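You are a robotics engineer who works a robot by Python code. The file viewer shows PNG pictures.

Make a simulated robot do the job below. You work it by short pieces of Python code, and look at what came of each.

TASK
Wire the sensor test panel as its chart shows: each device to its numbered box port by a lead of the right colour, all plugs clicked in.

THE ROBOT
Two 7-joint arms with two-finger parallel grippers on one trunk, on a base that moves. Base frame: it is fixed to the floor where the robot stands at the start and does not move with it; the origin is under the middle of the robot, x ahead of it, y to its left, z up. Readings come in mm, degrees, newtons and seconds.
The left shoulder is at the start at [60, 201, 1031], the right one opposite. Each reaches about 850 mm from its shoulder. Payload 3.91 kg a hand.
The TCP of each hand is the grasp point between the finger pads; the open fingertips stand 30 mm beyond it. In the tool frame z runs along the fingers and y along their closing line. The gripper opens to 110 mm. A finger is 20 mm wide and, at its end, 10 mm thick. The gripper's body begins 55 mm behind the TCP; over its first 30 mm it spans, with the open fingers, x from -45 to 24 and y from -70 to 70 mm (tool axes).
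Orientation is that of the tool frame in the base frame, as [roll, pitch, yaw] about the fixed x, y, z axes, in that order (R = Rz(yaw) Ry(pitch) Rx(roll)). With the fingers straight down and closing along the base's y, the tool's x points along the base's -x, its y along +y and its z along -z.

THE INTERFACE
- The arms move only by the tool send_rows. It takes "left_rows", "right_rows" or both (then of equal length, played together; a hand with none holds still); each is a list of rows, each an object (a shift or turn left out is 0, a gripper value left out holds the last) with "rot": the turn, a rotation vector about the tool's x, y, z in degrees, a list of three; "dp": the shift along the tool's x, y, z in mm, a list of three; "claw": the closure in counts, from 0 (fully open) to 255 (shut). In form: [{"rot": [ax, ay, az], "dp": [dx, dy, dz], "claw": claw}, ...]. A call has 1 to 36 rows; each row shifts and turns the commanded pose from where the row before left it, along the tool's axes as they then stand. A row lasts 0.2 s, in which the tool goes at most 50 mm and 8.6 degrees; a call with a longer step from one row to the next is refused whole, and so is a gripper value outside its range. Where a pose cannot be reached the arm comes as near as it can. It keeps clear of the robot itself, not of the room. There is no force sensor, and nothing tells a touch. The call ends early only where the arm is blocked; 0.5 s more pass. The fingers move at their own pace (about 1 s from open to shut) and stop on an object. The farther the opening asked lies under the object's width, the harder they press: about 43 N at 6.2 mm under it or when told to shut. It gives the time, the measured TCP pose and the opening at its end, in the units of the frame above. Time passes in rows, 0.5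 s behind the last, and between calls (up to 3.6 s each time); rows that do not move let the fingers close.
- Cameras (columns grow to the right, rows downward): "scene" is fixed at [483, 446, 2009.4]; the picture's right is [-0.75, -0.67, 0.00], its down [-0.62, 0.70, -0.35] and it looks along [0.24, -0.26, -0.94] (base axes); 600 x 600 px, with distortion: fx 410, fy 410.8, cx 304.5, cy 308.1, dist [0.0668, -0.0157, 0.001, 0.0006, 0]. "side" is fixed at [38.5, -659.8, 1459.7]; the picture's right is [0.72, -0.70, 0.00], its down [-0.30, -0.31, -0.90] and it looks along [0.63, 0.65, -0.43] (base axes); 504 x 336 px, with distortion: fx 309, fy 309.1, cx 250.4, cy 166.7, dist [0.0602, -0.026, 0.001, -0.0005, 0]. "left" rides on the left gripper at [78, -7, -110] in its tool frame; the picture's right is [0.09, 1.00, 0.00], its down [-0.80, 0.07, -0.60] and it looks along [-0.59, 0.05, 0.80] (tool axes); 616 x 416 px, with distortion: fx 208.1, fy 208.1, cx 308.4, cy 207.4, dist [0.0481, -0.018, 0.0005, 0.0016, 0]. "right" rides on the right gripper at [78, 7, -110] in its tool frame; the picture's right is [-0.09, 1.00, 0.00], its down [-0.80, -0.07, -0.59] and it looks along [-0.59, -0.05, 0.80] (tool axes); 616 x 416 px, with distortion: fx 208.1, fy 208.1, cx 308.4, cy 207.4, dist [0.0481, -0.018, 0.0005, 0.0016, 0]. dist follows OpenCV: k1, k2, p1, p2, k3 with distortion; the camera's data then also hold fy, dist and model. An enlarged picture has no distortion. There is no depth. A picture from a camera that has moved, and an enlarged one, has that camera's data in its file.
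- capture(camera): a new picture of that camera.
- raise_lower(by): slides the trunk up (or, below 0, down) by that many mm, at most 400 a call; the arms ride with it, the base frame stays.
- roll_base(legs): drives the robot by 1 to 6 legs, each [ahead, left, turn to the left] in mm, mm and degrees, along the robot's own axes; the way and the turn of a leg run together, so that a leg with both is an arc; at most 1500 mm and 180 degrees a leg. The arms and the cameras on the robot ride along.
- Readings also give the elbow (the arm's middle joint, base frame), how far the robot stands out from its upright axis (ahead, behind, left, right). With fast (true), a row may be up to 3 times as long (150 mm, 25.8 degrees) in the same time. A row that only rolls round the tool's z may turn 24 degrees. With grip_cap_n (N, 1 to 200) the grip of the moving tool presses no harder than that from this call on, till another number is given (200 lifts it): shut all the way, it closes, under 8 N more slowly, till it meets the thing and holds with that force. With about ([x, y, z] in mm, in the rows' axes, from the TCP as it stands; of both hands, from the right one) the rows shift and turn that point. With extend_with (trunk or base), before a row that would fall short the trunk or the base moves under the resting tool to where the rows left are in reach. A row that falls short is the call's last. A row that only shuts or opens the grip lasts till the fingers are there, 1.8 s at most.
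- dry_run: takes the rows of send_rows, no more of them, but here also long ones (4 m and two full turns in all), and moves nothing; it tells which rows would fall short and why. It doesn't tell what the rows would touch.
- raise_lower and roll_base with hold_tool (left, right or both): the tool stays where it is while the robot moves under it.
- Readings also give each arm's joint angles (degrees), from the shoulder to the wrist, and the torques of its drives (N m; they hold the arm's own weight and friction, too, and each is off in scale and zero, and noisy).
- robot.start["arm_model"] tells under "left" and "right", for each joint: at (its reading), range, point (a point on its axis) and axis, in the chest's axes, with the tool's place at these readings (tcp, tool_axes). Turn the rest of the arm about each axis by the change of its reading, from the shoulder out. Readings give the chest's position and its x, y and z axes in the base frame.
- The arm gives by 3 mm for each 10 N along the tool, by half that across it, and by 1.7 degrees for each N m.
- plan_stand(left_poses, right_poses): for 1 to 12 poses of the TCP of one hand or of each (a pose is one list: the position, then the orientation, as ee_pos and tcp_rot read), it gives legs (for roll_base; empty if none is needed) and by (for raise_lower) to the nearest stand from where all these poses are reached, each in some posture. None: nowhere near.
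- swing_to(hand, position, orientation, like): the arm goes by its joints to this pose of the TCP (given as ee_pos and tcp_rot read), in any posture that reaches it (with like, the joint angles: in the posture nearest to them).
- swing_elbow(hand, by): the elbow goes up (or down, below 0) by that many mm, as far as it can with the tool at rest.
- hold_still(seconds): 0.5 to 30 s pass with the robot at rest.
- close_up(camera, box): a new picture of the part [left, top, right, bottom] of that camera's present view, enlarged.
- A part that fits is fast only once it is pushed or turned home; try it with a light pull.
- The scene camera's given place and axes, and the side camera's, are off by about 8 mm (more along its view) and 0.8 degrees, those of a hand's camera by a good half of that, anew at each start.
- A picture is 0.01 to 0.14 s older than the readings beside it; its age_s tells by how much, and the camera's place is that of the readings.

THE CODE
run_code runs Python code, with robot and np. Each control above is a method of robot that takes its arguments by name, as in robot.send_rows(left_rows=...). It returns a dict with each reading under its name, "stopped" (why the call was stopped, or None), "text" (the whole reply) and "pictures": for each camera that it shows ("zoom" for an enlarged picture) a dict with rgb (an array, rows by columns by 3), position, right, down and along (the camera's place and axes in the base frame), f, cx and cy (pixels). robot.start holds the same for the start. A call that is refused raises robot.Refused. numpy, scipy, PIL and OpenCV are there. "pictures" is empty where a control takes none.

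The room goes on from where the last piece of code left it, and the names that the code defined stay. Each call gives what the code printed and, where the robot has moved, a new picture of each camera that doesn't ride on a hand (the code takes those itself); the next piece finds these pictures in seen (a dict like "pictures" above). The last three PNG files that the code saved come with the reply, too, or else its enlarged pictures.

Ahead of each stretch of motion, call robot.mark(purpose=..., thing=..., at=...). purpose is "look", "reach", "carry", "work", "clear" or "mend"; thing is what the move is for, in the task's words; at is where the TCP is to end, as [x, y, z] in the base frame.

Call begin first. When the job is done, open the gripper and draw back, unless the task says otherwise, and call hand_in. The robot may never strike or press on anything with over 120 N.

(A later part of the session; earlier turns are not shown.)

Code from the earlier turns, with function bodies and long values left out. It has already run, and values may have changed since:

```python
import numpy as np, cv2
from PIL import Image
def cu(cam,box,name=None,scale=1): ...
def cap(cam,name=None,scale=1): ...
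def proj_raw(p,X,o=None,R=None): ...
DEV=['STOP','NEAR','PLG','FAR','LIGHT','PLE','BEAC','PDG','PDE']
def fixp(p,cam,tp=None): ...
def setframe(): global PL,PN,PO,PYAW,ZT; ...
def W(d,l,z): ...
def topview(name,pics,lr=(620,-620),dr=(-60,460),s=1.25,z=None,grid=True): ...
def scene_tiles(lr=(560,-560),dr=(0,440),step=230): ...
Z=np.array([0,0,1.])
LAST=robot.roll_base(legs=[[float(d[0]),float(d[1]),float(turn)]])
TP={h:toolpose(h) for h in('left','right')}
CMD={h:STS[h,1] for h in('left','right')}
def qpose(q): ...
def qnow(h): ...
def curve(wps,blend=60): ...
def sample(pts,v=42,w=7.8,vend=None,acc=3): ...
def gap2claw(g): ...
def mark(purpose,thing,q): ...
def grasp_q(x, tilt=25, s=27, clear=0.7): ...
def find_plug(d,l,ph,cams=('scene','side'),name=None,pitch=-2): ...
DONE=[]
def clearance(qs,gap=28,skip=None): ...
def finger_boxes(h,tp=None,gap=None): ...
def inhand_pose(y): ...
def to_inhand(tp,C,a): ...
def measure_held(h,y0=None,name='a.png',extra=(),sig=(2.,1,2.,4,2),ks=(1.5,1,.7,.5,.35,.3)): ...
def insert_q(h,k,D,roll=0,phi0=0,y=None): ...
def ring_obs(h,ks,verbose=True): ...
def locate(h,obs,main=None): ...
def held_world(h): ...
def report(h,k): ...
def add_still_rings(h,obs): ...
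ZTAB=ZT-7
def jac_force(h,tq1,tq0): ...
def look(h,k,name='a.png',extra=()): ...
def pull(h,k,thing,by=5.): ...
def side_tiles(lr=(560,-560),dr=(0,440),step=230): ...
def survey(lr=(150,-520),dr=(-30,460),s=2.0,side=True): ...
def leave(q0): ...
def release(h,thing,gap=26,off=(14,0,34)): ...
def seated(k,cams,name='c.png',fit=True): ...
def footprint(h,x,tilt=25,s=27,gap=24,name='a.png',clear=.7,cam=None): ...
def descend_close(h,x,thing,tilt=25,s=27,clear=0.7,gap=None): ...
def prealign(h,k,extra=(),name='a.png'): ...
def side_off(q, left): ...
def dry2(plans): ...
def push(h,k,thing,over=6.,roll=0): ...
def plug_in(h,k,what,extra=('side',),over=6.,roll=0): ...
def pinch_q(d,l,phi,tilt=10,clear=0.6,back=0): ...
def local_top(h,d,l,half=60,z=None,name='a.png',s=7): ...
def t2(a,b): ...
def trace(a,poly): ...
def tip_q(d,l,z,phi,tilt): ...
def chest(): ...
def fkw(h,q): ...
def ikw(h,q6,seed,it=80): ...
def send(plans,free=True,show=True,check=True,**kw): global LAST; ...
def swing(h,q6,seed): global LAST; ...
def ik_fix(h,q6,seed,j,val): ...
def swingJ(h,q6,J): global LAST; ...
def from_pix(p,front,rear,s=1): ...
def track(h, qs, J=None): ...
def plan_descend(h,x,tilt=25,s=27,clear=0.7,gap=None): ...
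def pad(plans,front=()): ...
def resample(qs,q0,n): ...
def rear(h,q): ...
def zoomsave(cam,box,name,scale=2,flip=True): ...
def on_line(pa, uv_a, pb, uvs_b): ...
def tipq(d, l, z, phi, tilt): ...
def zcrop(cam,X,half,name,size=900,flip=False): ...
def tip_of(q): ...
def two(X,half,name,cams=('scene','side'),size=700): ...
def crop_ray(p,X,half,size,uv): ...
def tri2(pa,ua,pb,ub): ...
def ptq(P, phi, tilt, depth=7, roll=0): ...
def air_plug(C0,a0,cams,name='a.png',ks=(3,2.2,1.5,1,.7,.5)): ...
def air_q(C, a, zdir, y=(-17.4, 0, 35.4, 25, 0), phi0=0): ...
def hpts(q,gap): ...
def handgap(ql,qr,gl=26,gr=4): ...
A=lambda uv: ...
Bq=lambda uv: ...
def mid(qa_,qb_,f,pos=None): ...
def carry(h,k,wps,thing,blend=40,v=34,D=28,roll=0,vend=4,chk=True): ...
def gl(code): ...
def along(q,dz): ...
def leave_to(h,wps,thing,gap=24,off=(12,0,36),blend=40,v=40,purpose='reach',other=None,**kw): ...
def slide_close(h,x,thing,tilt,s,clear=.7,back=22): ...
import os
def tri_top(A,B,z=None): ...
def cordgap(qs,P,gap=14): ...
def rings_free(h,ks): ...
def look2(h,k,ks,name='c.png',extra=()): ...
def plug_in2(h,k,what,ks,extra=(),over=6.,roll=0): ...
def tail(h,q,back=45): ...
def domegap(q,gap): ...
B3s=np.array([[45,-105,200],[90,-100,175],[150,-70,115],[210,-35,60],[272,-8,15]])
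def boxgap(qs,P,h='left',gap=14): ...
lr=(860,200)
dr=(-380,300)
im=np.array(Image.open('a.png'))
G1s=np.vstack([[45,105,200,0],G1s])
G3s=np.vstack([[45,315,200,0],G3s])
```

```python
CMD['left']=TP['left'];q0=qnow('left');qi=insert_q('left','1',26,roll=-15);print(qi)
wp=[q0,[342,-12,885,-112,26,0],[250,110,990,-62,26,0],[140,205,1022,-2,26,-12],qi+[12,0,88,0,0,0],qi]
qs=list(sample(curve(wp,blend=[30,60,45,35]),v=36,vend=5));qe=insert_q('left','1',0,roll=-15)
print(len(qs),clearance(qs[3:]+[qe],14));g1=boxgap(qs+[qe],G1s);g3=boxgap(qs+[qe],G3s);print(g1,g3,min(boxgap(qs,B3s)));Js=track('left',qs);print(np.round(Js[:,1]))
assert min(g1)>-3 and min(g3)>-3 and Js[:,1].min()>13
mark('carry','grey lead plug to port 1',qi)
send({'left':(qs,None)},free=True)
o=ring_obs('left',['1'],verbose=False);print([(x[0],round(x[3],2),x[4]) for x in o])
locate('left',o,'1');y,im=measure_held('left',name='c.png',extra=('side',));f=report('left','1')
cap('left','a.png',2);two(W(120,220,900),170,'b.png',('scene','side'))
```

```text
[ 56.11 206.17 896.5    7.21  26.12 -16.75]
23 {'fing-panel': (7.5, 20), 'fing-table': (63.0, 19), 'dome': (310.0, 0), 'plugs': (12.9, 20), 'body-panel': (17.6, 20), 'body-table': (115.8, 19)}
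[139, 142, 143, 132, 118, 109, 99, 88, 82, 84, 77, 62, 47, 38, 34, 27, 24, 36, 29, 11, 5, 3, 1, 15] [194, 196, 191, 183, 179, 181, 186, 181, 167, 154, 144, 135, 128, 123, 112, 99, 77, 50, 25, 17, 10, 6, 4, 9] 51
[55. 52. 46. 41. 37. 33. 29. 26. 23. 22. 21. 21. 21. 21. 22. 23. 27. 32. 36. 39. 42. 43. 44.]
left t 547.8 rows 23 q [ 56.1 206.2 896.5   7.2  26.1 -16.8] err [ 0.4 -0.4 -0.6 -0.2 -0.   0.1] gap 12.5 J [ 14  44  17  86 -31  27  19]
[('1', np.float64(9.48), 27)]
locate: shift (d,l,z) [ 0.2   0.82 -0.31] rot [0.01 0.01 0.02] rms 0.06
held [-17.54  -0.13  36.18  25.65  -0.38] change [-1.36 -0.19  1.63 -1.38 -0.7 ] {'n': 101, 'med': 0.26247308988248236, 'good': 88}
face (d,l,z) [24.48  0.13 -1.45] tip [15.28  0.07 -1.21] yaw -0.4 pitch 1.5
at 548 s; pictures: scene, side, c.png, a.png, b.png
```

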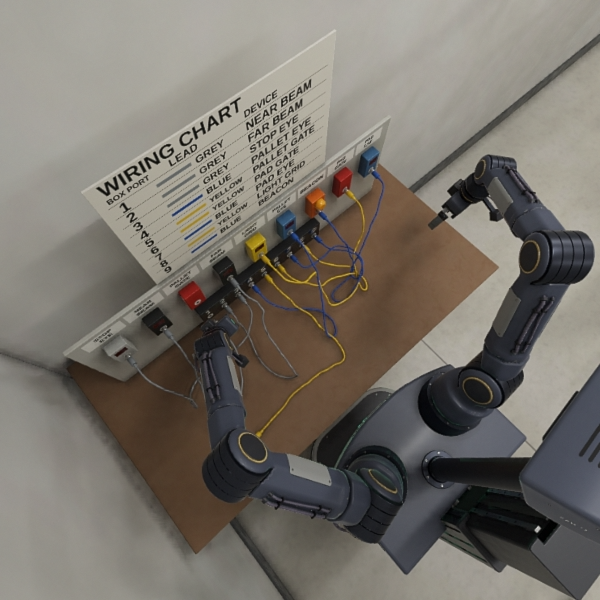

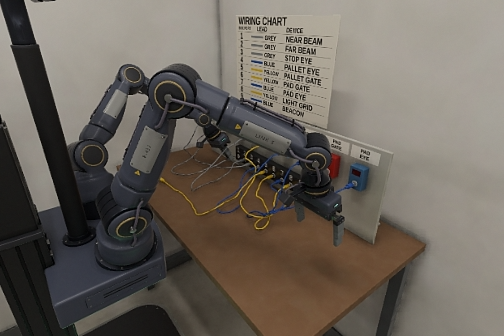

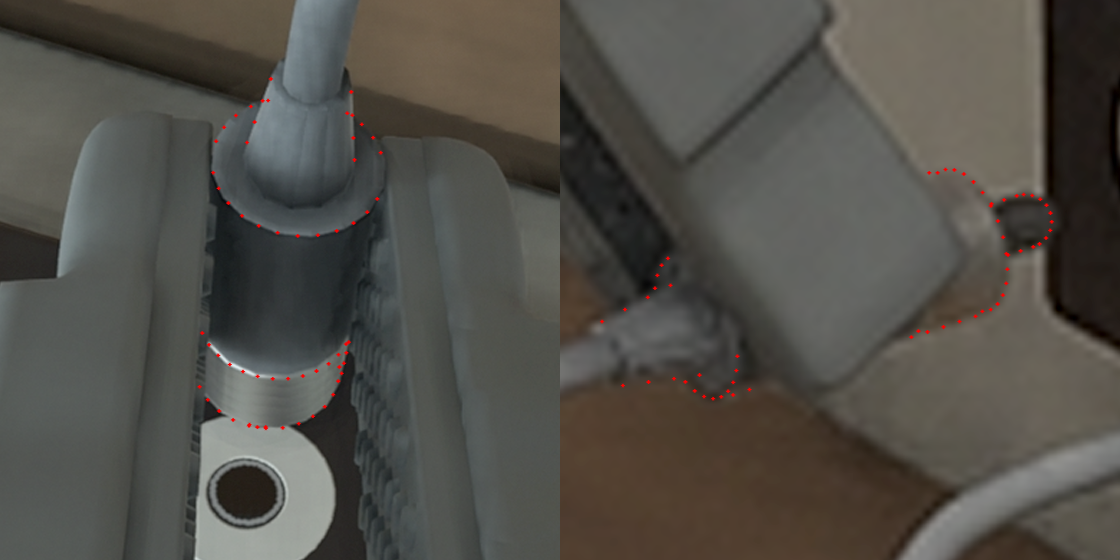

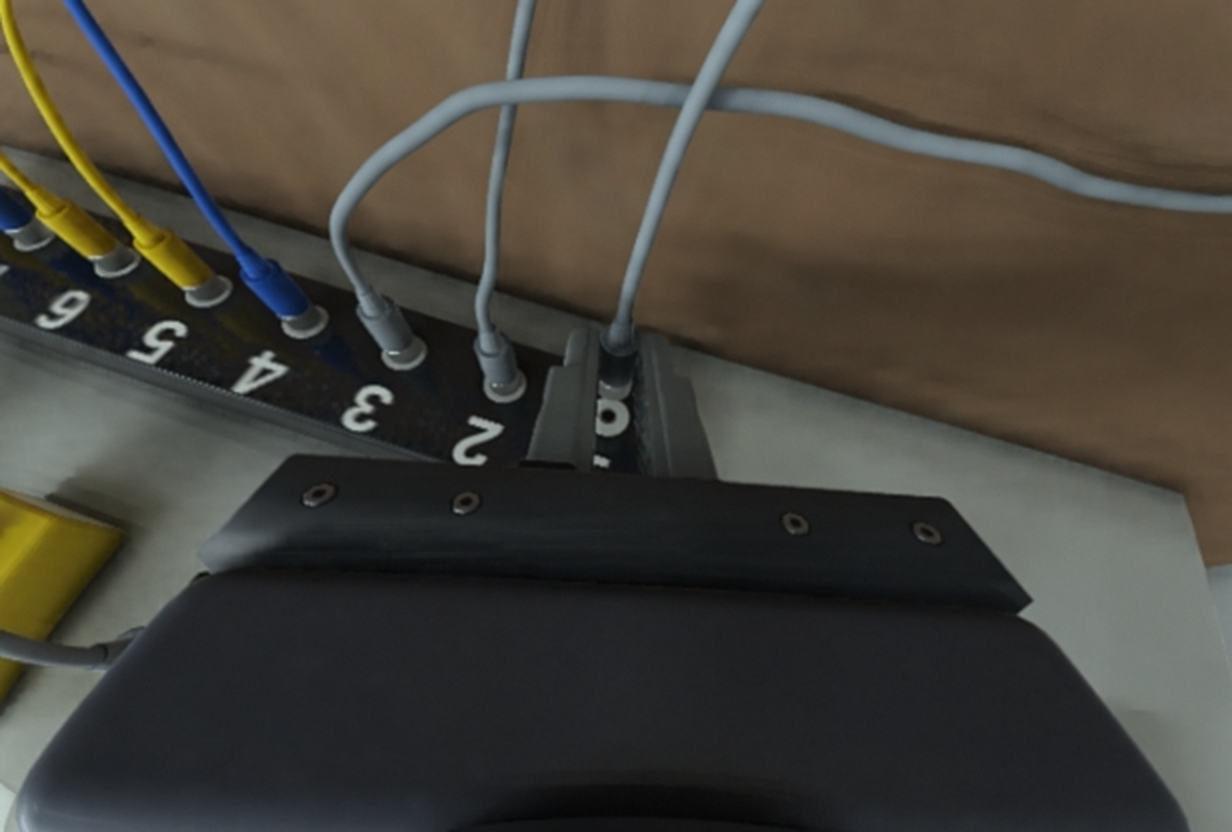

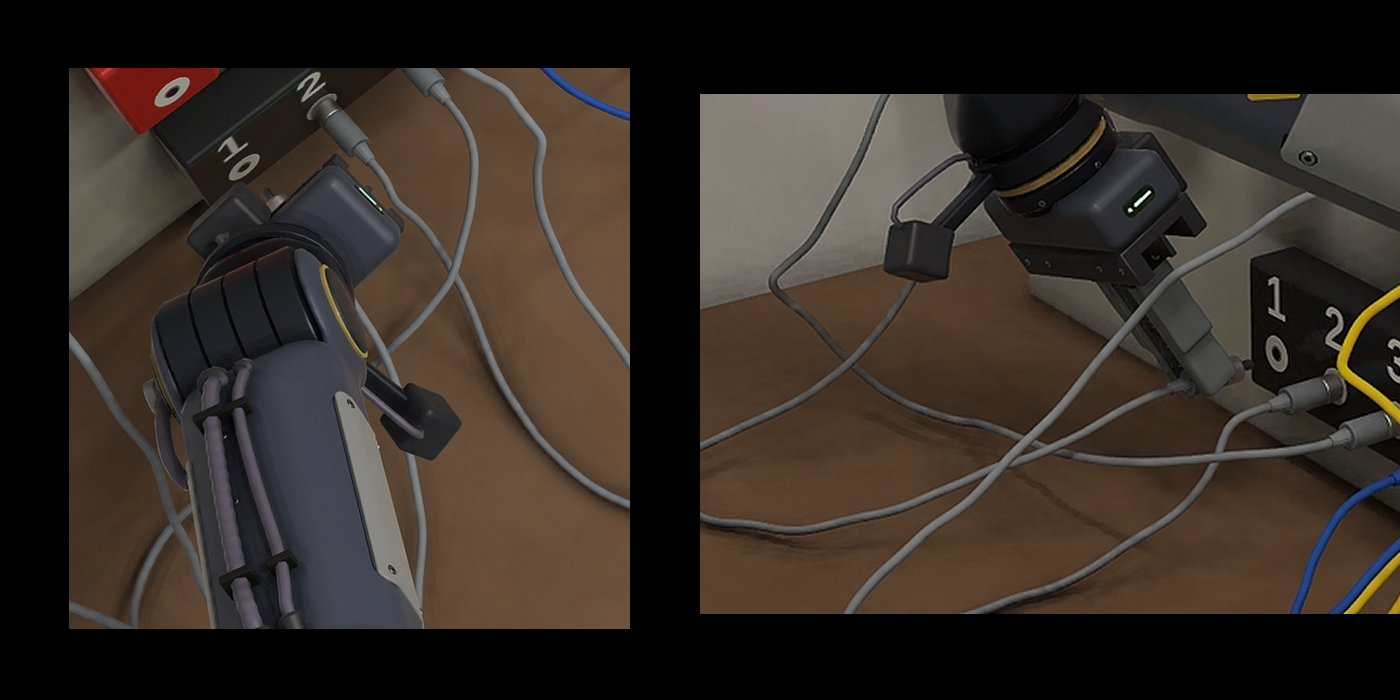

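```python
push('left','1','grey plug into port 1',6,-15)
f=look2('left','1',[],name='a.png',extra=('side',))
if -3.3<f[0]<1.0 and np.abs(f[1:]).max()<1.3:
    pull('left','1','light pull: grey plug in port 1',9)
    f2=look2('left','1',[],name='b.png',extra=('side',))
survey((450,-100),(-30,460),2.0,side=False);os.rename('a.png','c.png')
```

```text
left t 549.4 rows 7 q [ 25.5 206.4 898.1   7.4  24.6 -16.5] err [ 5.2  0.2  1.2 -0.4 -0.7  0.1] gap 12.5 J [ 14  48  19  77 -31  34  18]
force by torques (n,l,z) [ 9.1 -0.1  1.5]
rings []
held [-17.29  -0.03  36.54  26.41  -0.18] change [0.25 0.1  0.36 0.76 0.19] {'n': 99, 'med': 0.49300205106209094, 'good': 67}
face (d,l,z) [-2.07 -0.01  0.13] tip [-11.27  -0.05  -0.08] yaw -0.3 pitch -1.3
left t 550.2 rows 2 q [ 34.5 206.4 898.1   7.4  24.6 -16.5] err [-3.8 -0.6  0.3 -0.   0.4 -0.1] gap 12.5 J [ 14  47  19  79 -32  32  18]
force change by torques (n,l,z) [-17.2   1.1   2.8]
rings []
held [-17.68  -0.05  36.74  25.88  -0.28] change [-0.39 -0.02  0.21 -0.53 -0.1 ] {'n': 101, 'med': 0.5933594111930741, 'good': 69}
face (d,l,z) [-0.11 -0.51 -0.12] tip [-9.31 -0.51 -0.11] yaw -0.0 pitch 0.0
at 550 s; pictures: scene, side, b.png, c.png
```

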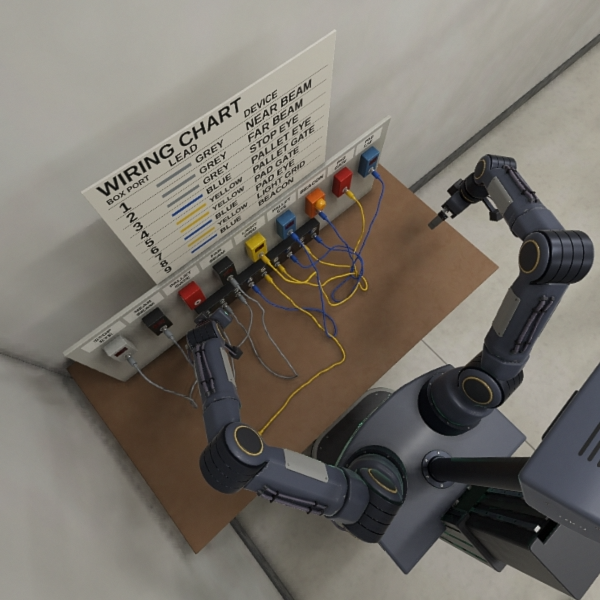

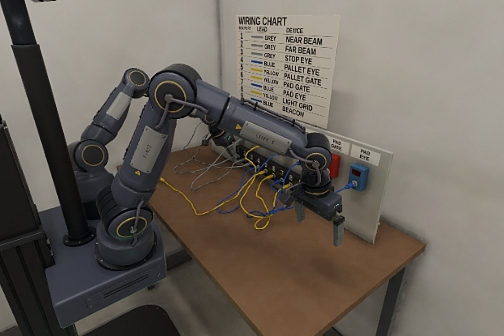

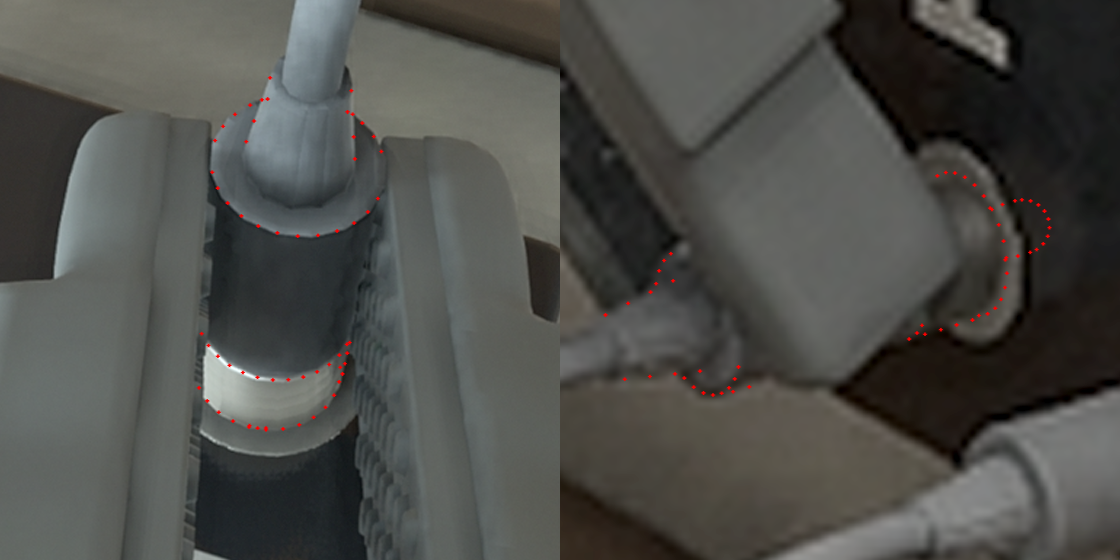

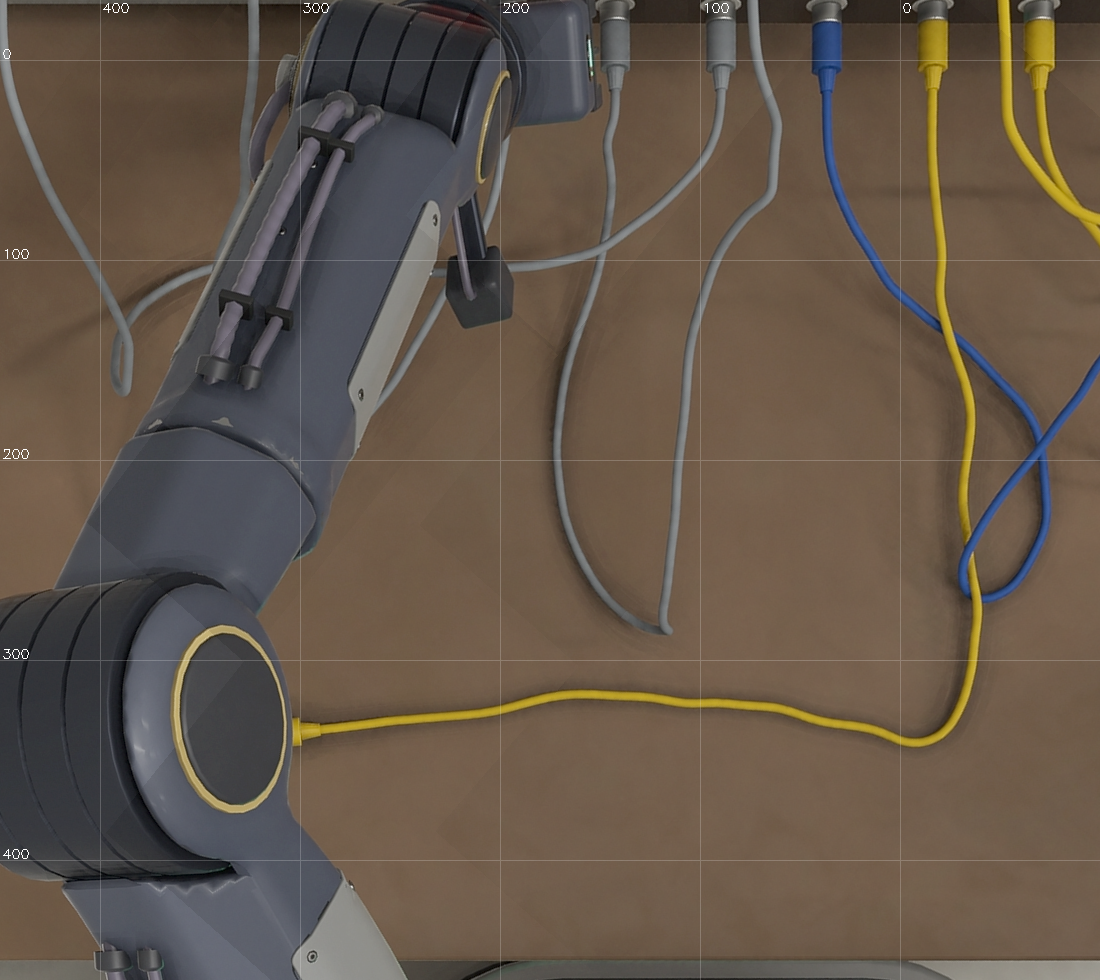

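```python
DONE.append('1')
xY3b=np.array([337,315,806.3,93.,-1.]);G1s=np.array([[45,105,200],[100,95,195],[125,115,165],[190,118,85],[280,117,10]])
CMD['left']=TP['left'];q0=qnow('left');qg=grasp_q(xY3b,26,27);qp=along(qg,-55);print(qg,qp)
wps=[[92,215,1012,12,26,-8],[255,250,1000,65,26,0],qp]
qs=list(sample(curve([q0,q0+[13,7,36,0,0,0]]+wps,blend=[18,45,60]),v=40));Js=track('left',qs+[qg]);print(np.round(Js)[::3]);assert Js[:,1].min()>12
print(boxgap(qs,G1s,gap=24),boxgap(qs,G3s,gap=24))
leave_to('left',wps,'yellow lead plug for PALLET GATE',off=(13,7,36),blend=[45,60])
xY3b=find_plug(*xY3b[[0,1,3]],cams=('left',),name='c.png')
survey((450,-100),(-30,460),2.0,side=False)
footprint('left',xY3b,26,27,name='b.png')
```

```text
[336.15 298.81 830.55  93.    26.     0.  ] [334.89 274.74 879.98  93.    26.     0.  ]
[[ 14.  45.  19.  80. -31.  33.  18.]
 [  3.  29.  11.  90. -37.  40.  36.]
 [-11.  21.  -0. 102. -48.  47.  71.]
 [-19.  18.  -4. 110. -52.  57.  98.]
 [-21.  20.  -9. 120. -52.  58. 125.]
 [-19.  28. -13. 127. -55.  50. 145.]]
[51, 52, 59, 75, 82, 86, 94, 102, 108, 113, 119, 124, 126, 122, 108, 102] [8, 11, 27, 64, 64, 60, 62, 75, 85, 91, 98, 102, 90, 81, 85, 89]
17 {'fing-panel': (41.8, 0), 'fing-table': (49.8, 13), 'dome': (354.4, 0), 'plugs': (24.0, 0), 'body-panel': (50.9, 0), 'body-table': (119.6, 13)}
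left t 554.4 rows 17 q [334.9 274.7 880.   93.   26.    0. ] err [ 2.8 -0.6  1.3 -0.2  0.   0.7] gap 24.5 J [-18  27 -12 126 -55  51 145]
plug [336.3 315.8 805.   95.3   1.2] {'n': 99, 'med': 0.2962381194372049, 'good': 85}
at 554 s; pictures: scene, side, c.png, a.png, b.png
```

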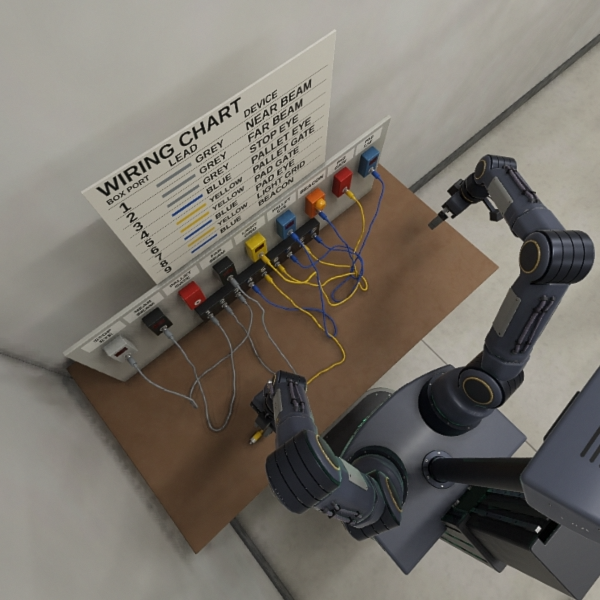

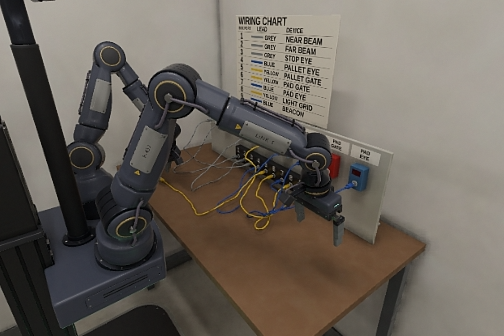

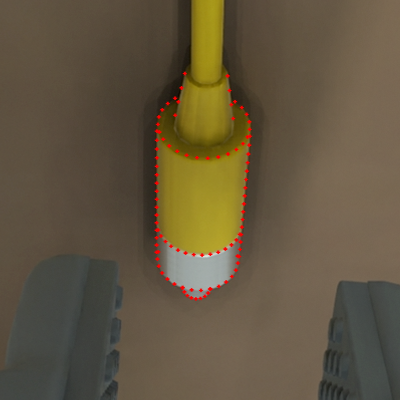

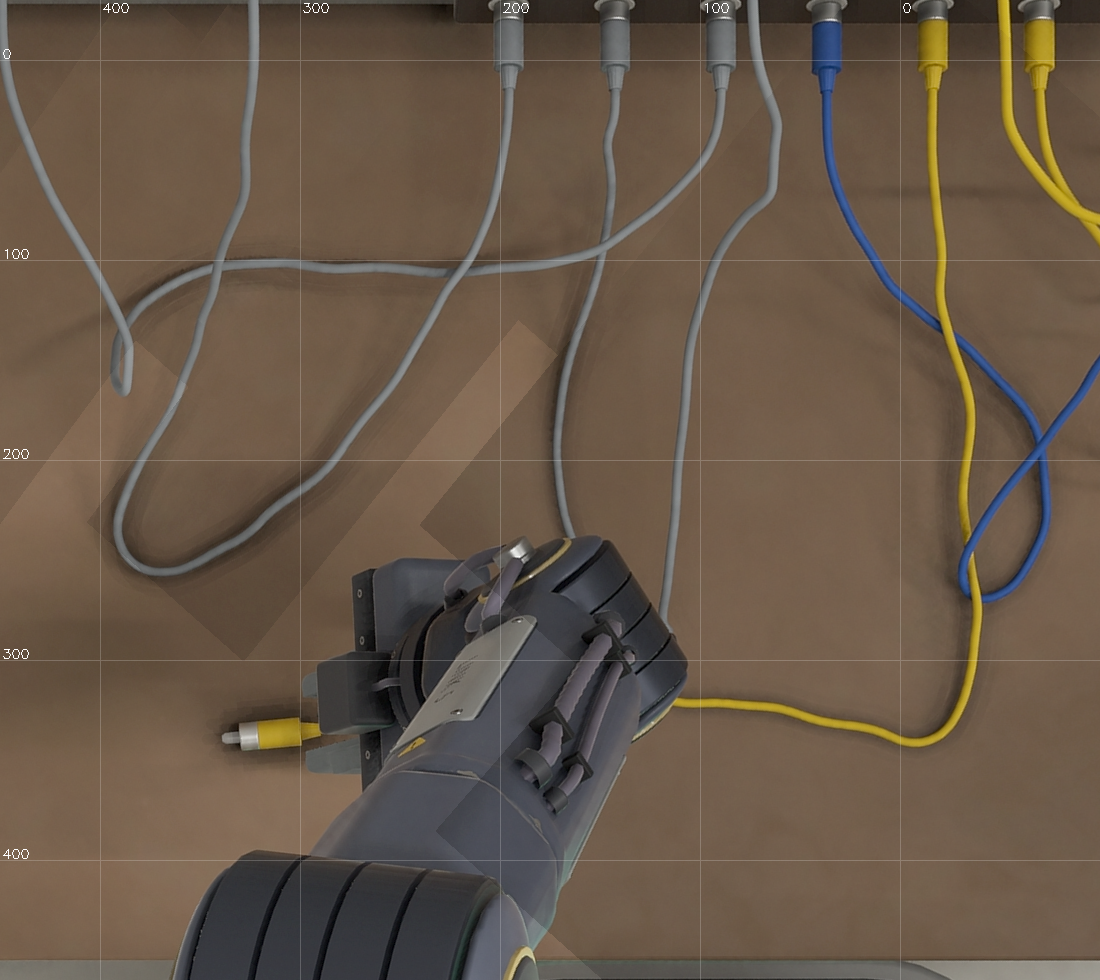

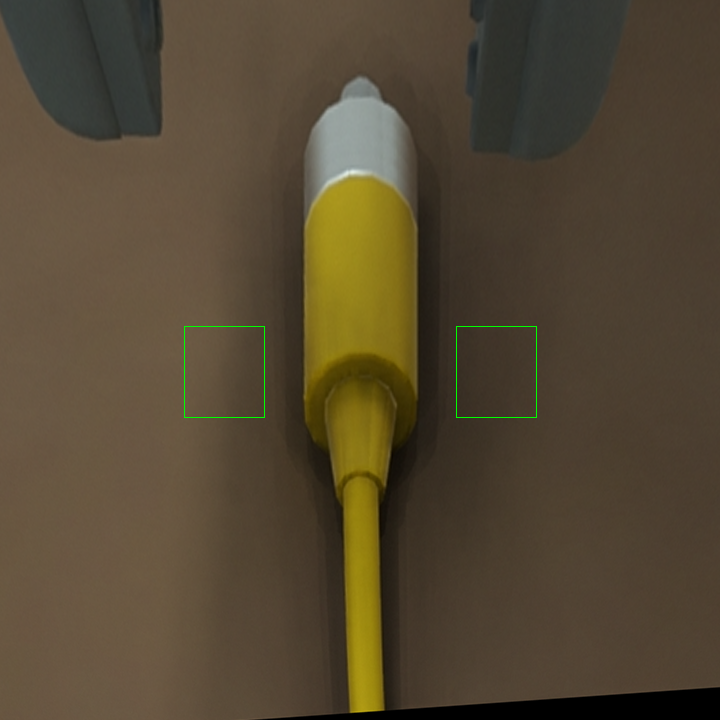

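```python
slide_close('left',xY3b,'yellow lead plug for PALLET GATE',26,27)
y,im=measure_held('left',extra=('scene',),ks=(2.5,1.5,1,.7,.5,.35,.3),name='a.png')
assert 11<LAST['left_finger_gap']<13.6 and abs(y[3]-26)<5
CMD['left']=TP['left'];q0=qnow('left');qi=insert_q('left','PLG',28);print(qi)
wp=[q0,[332,278,895,92,26,0],[268,222,990,60,26,0],[150,210,1042,10,26,0],qi+[22,0,4,0,0,0],qi]
qs=list(sample(curve(wp,blend=[30,60,45,15]),v=36,vend=4));qe=insert_q('left','PLG',0)
print(len(qs),clearance(qs[3:]+[qe],14),min(boxgap(qs+[qe],G1s)),min(boxgap(qs+[qe],G3s)));Js=track('left',qs);print(np.round(Js[:,1]));print([round(np.linalg.norm(tail('left',q)-[265,-35,815])) for q in qs+[qe]])
assert Js[:,1].min()>11
mark('carry','yellow lead plug to PALLET GATE',qi)
send({'left':(qs,None)},free=True)
o=ring_obs('left',['PLG'],verbose=False);print([(x[0],round(x[3],2),x[4]) for x in o])
locate('left',o,'PLG');y,im=measure_held('left',name='b.png',extra=());f=report('left','PLG')
survey((450,-300),(-30,460),1.8,side=False)
```

```text
{'fing-panel': (302.1, 2), 'fing-table': (0.3, 4), 'dome': (431.9, 0), 'plugs': (203.9, 4), 'body-panel': (258.0, 2), 'body-table': (70.2, 4)}
left t 557.1 rows 6 q [334.8 299.7 830.5  95.3  26.    0. ] err [0.3 0.8 0.5 0.1 0.1 0.1] gap 12.7 J [-14  36 -17 126 -63  41 152]
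held [-15.98   0.26  35.79  26.36   0.45] change [ 1.01  0.26 -0.56  1.55  0.45] {'n': 99, 'med': 0.6263118830658165, 'good': 62}
[  58.24  209.99 1023.98   -0.45   26.36    0.  ]
18 {'fing-panel': (7.8, 15), 'fing-table': (89.9, 0), 'dome': (339.2, 15), 'plugs': (68.2, 15), 'body-panel': (16.8, 15), 'body-table': (159.7, 0)} 75 60
[34. 30. 25. 22. 20. 19. 18. 17. 17. 17. 17. 18. 19. 21. 26. 30. 32. 34.]
[324, 317, 308, 299, 292, 288, 288, 290, 294, 299, 305, 313, 321, 331, 342, 351, 358, 362, 377]
left t 561.1 rows 18 q [  58.2  210.  1024.    -0.5   26.4    0. ] err [ 0.7 -1.8 -0.2 -0.3  0.1 -0.1] gap 12.7 J [ -1  34  10  79 -37  48  23]
[('PLG', np.float64(9.46), 37)]
locate: shift (d,l,z) [ 0.59  0.13 -0.65] rot [0.   0.02 0.  ] rms 0.13
held [-15.93   0.21  35.59  26.25   0.56] change [ 0.05 -0.05 -0.19 -0.11  0.11] {'n': 62, 'med': 0.40115662930104556, 'good': 50}
face (d,l,z) [29.1  -1.06 -0.56] tip [19.9  -1.07 -0.53] yaw -0.1 pitch 0.2
at 561 s; pictures: scene, side, b.png, a.png
```

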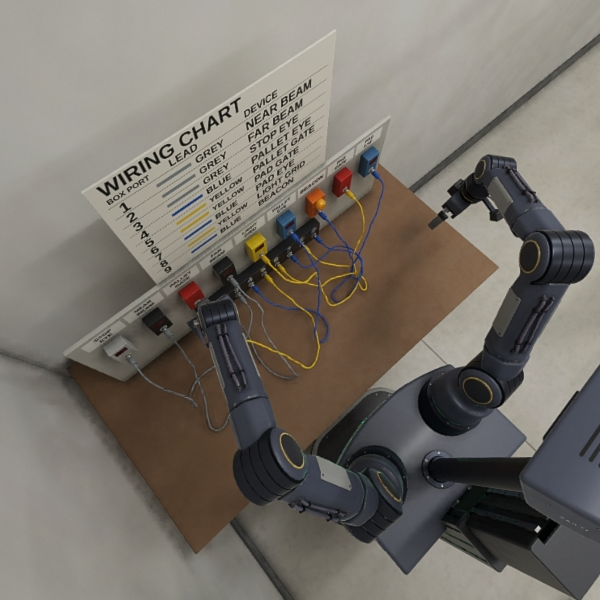

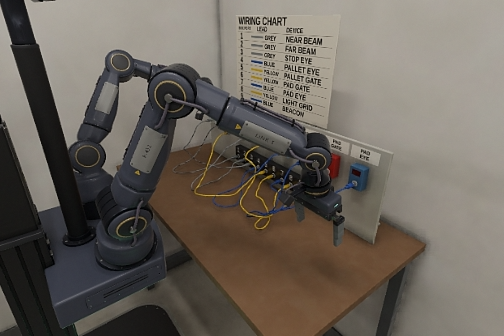

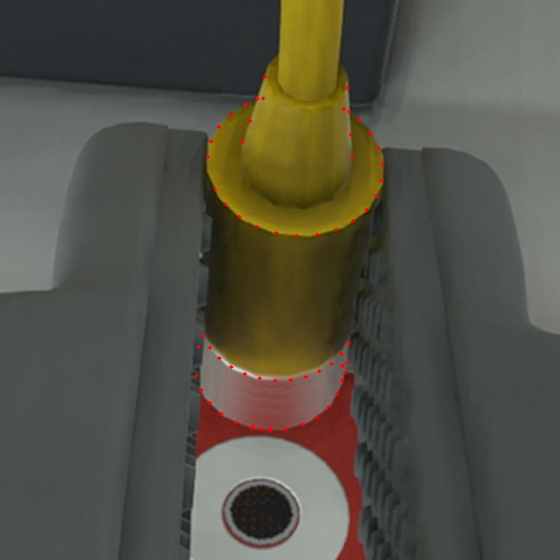

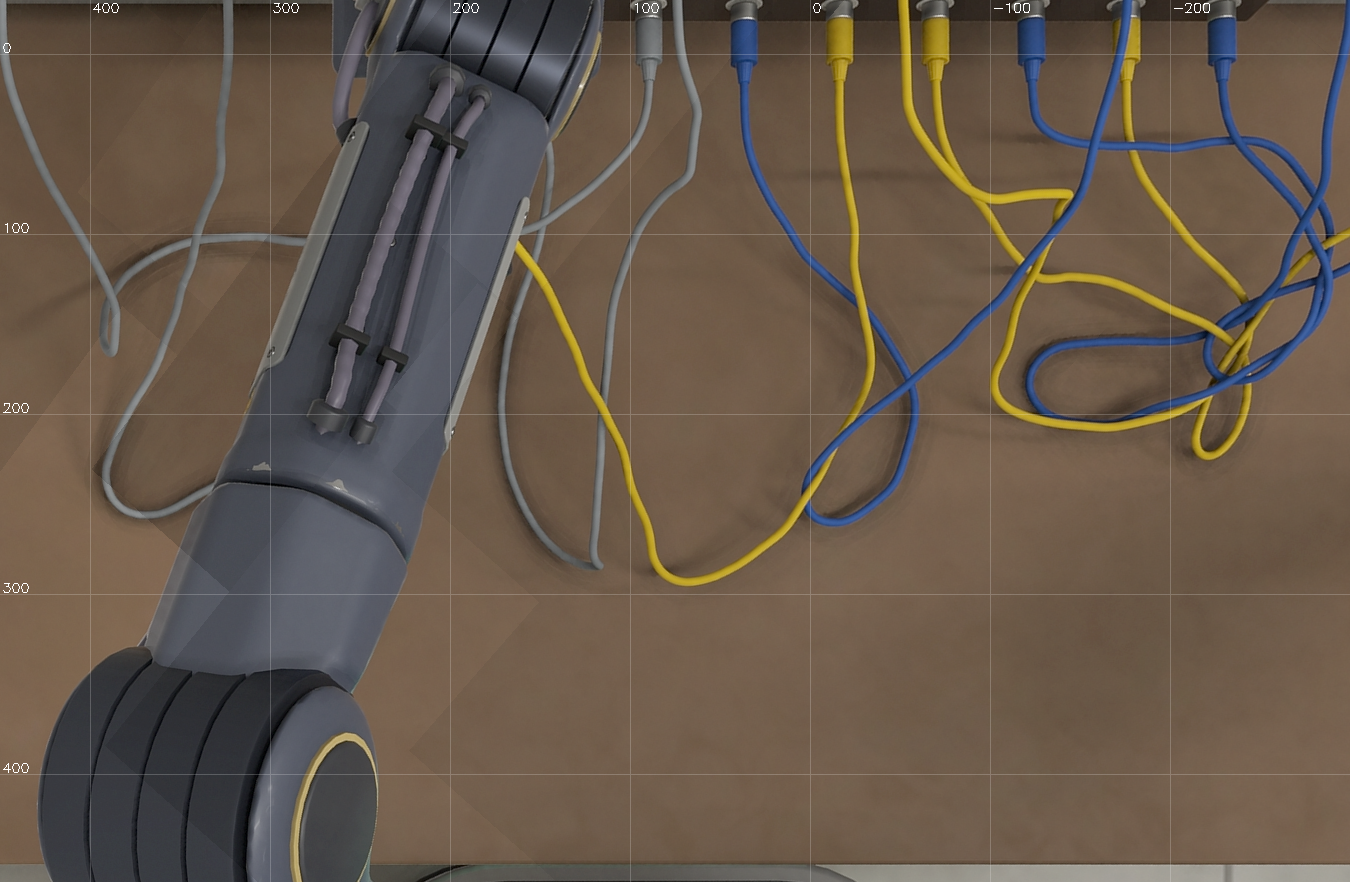

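```python
push('left','PLG','yellow plug into PALLET GATE',6,0)
f=look2('left','PLG',[],name='a.png')
if -3.3<f[0]<1.0 and np.abs(f[1:]).max()<1.3:
    pull('left','PLG','light pull: yellow plug in PALLET GATE',9)
    f2=look2('left','PLG',[],name='b.png')
```

```text
left t 562.8 rows 7 q [  24.1  210.1 1023.9   -0.6   26.2    0. ] err [ 5.1 -0.8  0.2 -0.  -0.6  0.1] gap 12.7 J [ -1  39  10  69 -36  53  20]
force by torques (n,l,z) [11.  -0.7  1.2]
rings []
held [-16.01   0.41  36.3   26.76   0.87] change [-0.08  0.21  0.71  0.51  0.31] {'n': 61, 'med': 0.486160985402351, 'good': 43}
face (d,l,z) [-2.63 -0.31 -0.65] tip [-11.83  -0.26  -0.79] yaw 0.3 pitch -0.9
left t 563.5 rows 2 q [  33.1  210.1 1023.9   -0.6   26.2   -0. ] err [-4.  -0.7  0.1  0.   0.6 -0. ] gap 12.7 J [ -1  38  10  72 -36  50  21]
force change by torques (n,l,z) [-17.6  -0.5   1.3]
rings []
held [-16.03   0.26  36.    26.44   0.6 ] change [-0.02 -0.15 -0.29 -0.32 -0.28] {'n': 60, 'med': 0.5919190128997058, 'good': 42}
face (d,l,z) [-0.3  -0.45 -0.04] tip [-9.5  -0.45 -0.  ] yaw 0.0 pitch 0.3
at 564 s; pictures: scene, side, a.png, b.png
```

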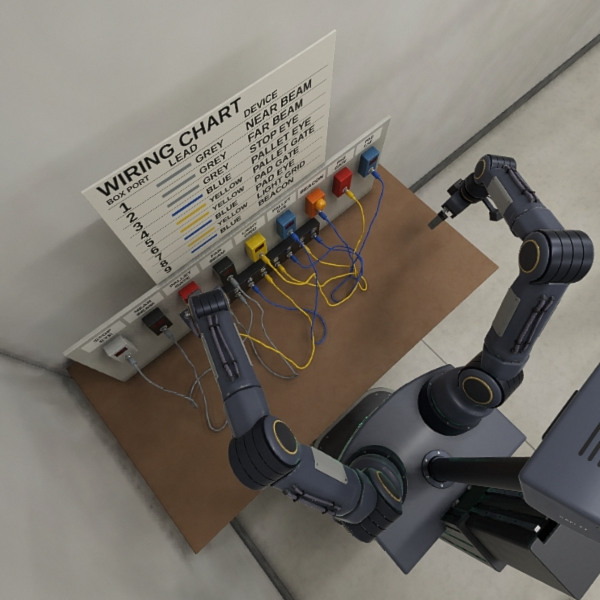

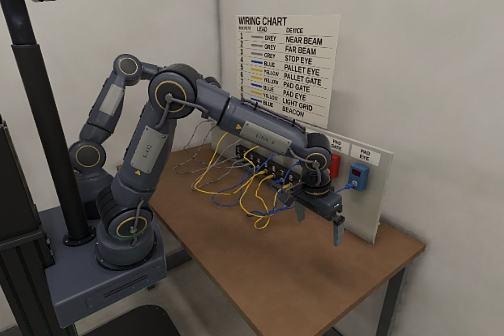

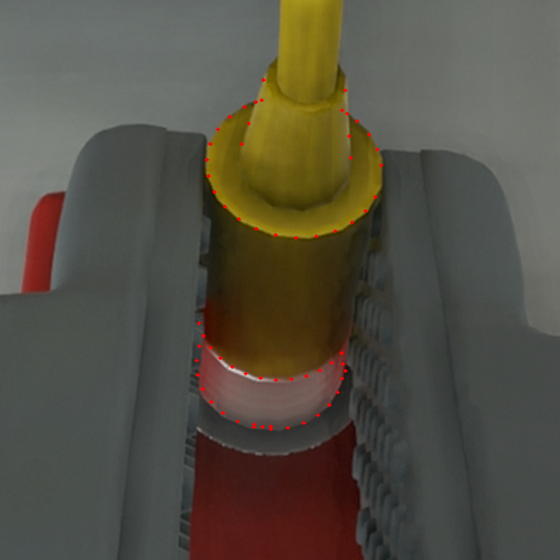

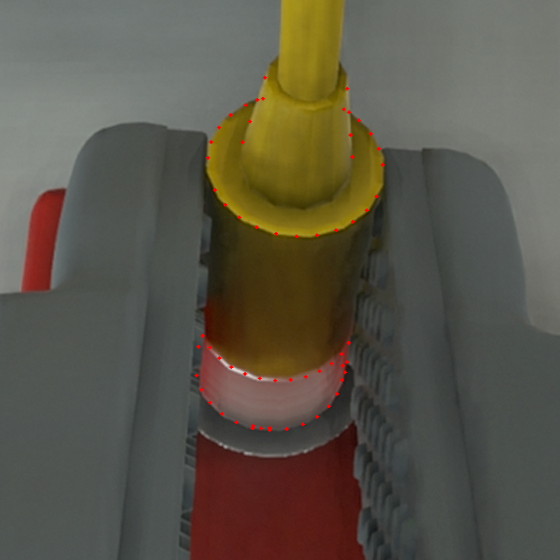

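```python
DONE.append('PLG');print(len(DONE),sorted(DONE))
CMD['left']=TP['left'];q0=qnow('left');qend=np.array([235,330,1005,0,8,0.])
wp=[q0,q0+[12,0,36,0,0,0],[125,240,1075,0,16,0],qend]
qs=[q0]+list(sample(curve(wp,blend=[18,50]),v=38));cl=[gap2claw(24)]+[None]*5+[0]+[None]*(len(qs)-7)
Js=track('left',qs);print(len(qs),np.round(Js[:,1]),clearance(qs[3:6],24),clearance(qs[6:],110));assert Js[:,1].min()>10
mark('clear','yellow plug in PALLET GATE',qend)
send({'left':(qs,cl)},free=True)
print(LAST['left_finger_gap'],LAST['right_finger_gap'])
survey((560,-620),(-150,380),1.3,side=False)
```

```text
18 ['1', '2', '3', '4', '5', '6', '7', '8', '9', 'BEAC', 'FAR', 'LIGHT', 'NEAR', 'PDE', 'PDG', 'PLE', 'PLG', 'STOP']
11 [38. 37. 35. 31. 27. 23. 20. 17. 15. 13. 13.] {'fing-panel': (53.9, 0), 'fing-table': (233.6, 2), 'dome': (362.5, 0), 'plugs': (32.5, 0), 'body-panel': (56.0, 0), 'body-table': (308.2, 0)} {'fing-panel': (145.9, 0), 'fing-table': (175.0, 4), 'dome': (414.2, 0), 'plugs': (87.4, 0), 'body-panel': (131.7, 0), 'body-table': (257.1, 4)}
left t 566.7 rows 11 q [ 235.  330. 1005.    0.    8.    0.] err [ 3.3  0.7  2.4 -0.4 -0.3 -0.1] gap 109.9 J [ 14  12   7 100 -24  59   2]
109.9 109.9
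at 567 s; pictures: scene, side, a.png
```

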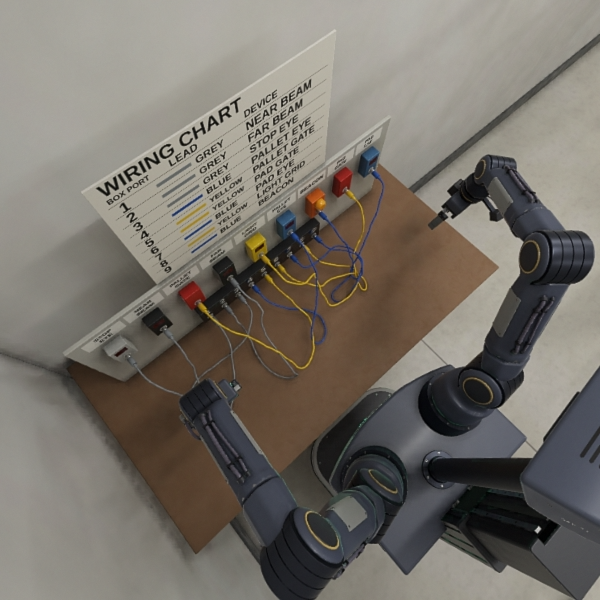

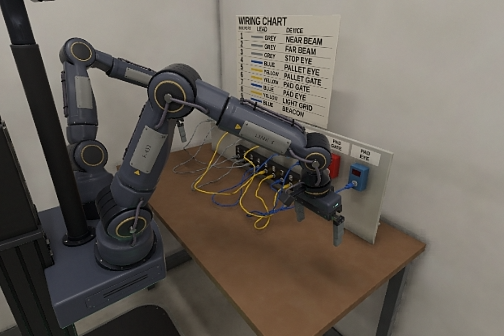

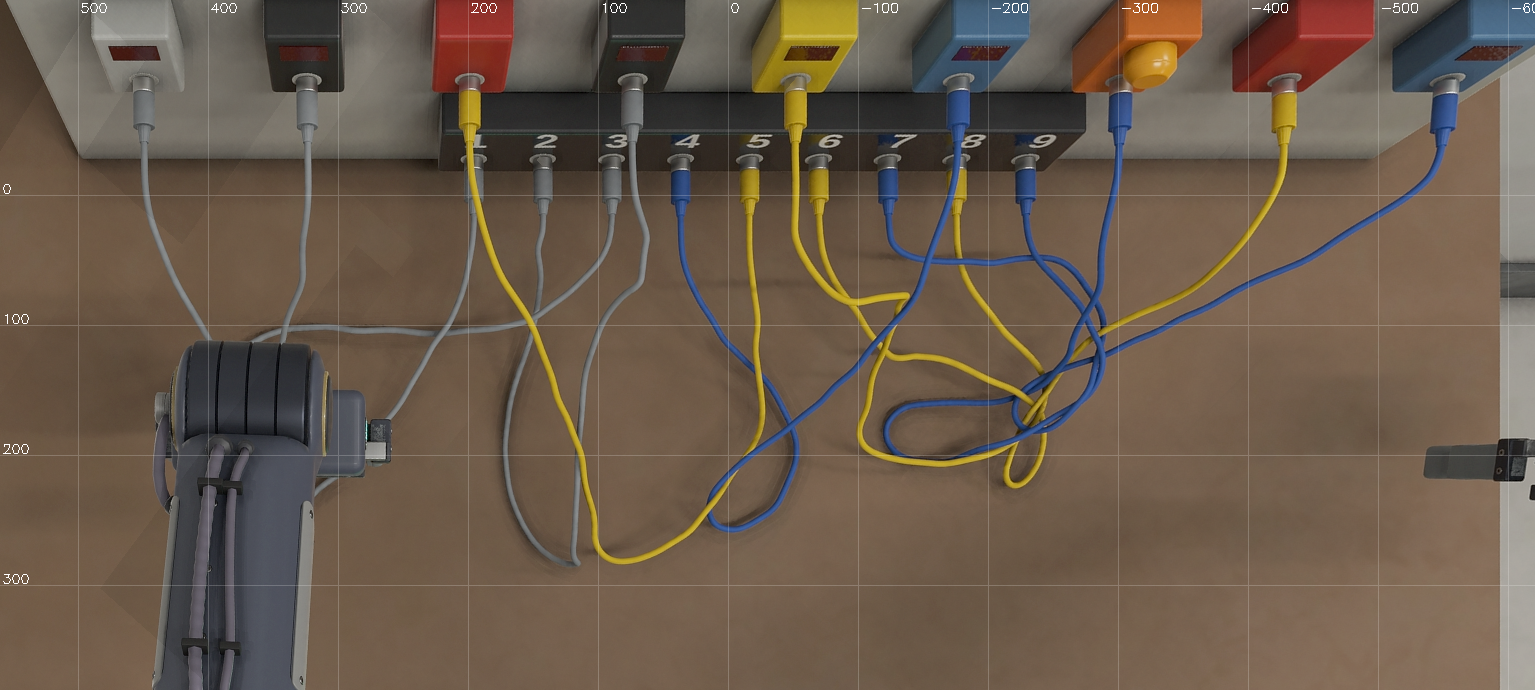

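```python
tiles=[]
for k in list('123456789')+DEV:
    seated(k,('scene',),name='t.png');im=np.array(Image.open('t.png').resize((250,250)));cv2.putText(im,k,(6,22),0,.7,(255,255,255),2);tiles.append(im)
os.remove('t.png')
Image.fromarray(np.vstack([np.hstack(tiles[i:i+6]) for i in (0,6,12)])).save('a.png')
# front view of chart and labels, rectified to the board
ls=np.arange(520,-520,-.7);zs=np.arange(ZTAB+720,ZTAB+170,-.7);Lg,Zg=np.meshgrid(ls,zs)
X=PO[None]+PN[None]*30+PL[None]*Lg.reshape(-1,1)+Z[None]*Zg.reshape(-1,1);out=np.zeros(Lg.shape+(3,),np.uint8)
for box in ([40,200,220,380],[70,90,270,290],[180,120,360,300],[200,10,400,210]):
    p=fixp(cu('scene',box),'scene');uv=proj_raw(p,X).reshape(Lg.shape+(2,)).astype(np.float32);im=cv2.remap(p['rgb'],uv[...,0],uv[...,1],cv2.INTER_CUBIC);hh,ww=p['rgb'].shape[:2]
    m=(uv[...,0]>1)&(uv[...,0]<ww-2)&(uv[...,1]>1)&(uv[...,1]<hh-2);out[m]=im[m]
Image.fromarray(out).save('b.png')
topview('c.png',scene_tiles((-30,-360),(-30,250)),lr=(-30,-360),dr=(-30,250),s=4,grid=False);None
```

```text
seated 1 [ 0.2   0.03  0.   -0.04 -0.12] {'n': 91, 'med': 0.3406589549291867, 'good': 72}
seated 2 [ 0.43 -0.03  0.01  0.34  0.14] {'n': 94, 'med': 0.23152237585623014, 'good': 83}
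seated 3 [ 0.21  0.01 -0.    0.21  0.12] {'n': 95, 'med': 0.23517405344542763, 'good': 82}
seated 4 [ 0.94  0.05 -0.02  0.39  0.91] {'n': 89, 'med': 0.35395120246942774, 'good': 79}
seated 5 [ 0.19  0.04 -0.02  0.19  0.16] {'n': 98, 'med': 0.38134758555232934, 'good': 95}
seated 6 [ 0.04 -0.03 -0.01  0.88  1.24] {'n': 93, 'med': 0.38428019152487175, 'good': 86}
seated 7 [ 0.21 -0.09  0.01  1.08  0.21] {'n': 92, 'med': 0.2535621691145151, 'good': 88}
seated 8 [ 0.27 -0.27  0.02 -0.41  0.41] {'n': 93, 'med': 0.3945891528088431, 'good': 79}
seated 9 [ 0.15 -0.06  0.01  0.65  0.24] {'n': 92, 'med': 0.22529542553864707, 'good': 85}
seated STOP [ 0.09 -0.06 -0.02 -0.03  1.7 ] {'n': 69, 'med': 0.2609702868102481, 'good': 66}
seated NEAR [ 0.03 -0.04 -0.01  0.49  1.47] {'n': 79, 'med': 0.24904333428545938, 'good': 73}
seated PLG [ 0.21  0.05  0.   -0.23  0.39] {'n': 92, 'med': 0.15668967443709964, 'good': 88}
seated FAR [ 0.13  0.14 -0.01 -0.1   1.42] {'n': 92, 'med': 0.14801479061512063, 'good': 81}
seated LIGHT [ 0.11  0.07 -0.01 -0.03  0.5 ] {'n': 91, 'med': 0.1546319330319852, 'good': 88}
seated PLE [ 0.24  0.2  -0.03 -0.24  0.29] {'n': 86, 'med': 0.18655751780502325, 'good': 83}
seated BEAC [ 1.35  0.39 -0.07 -0.55  1.88] {'n': 87, 'med': 0.3688161821401367, 'good': 79}
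seated PDG [-0.19  0.07 -0.03  3.22  6.76] {'n': 89, 'med': 0.3747316683635247, 'good': 68}
seated PDE [ 1.77  0.01 -1.04 -2.96  2.4 ] {'n': 89, 'med': 0.3613358551788833, 'good': 78}
at 567 s; pictures: a.png, b.png, c.png
```

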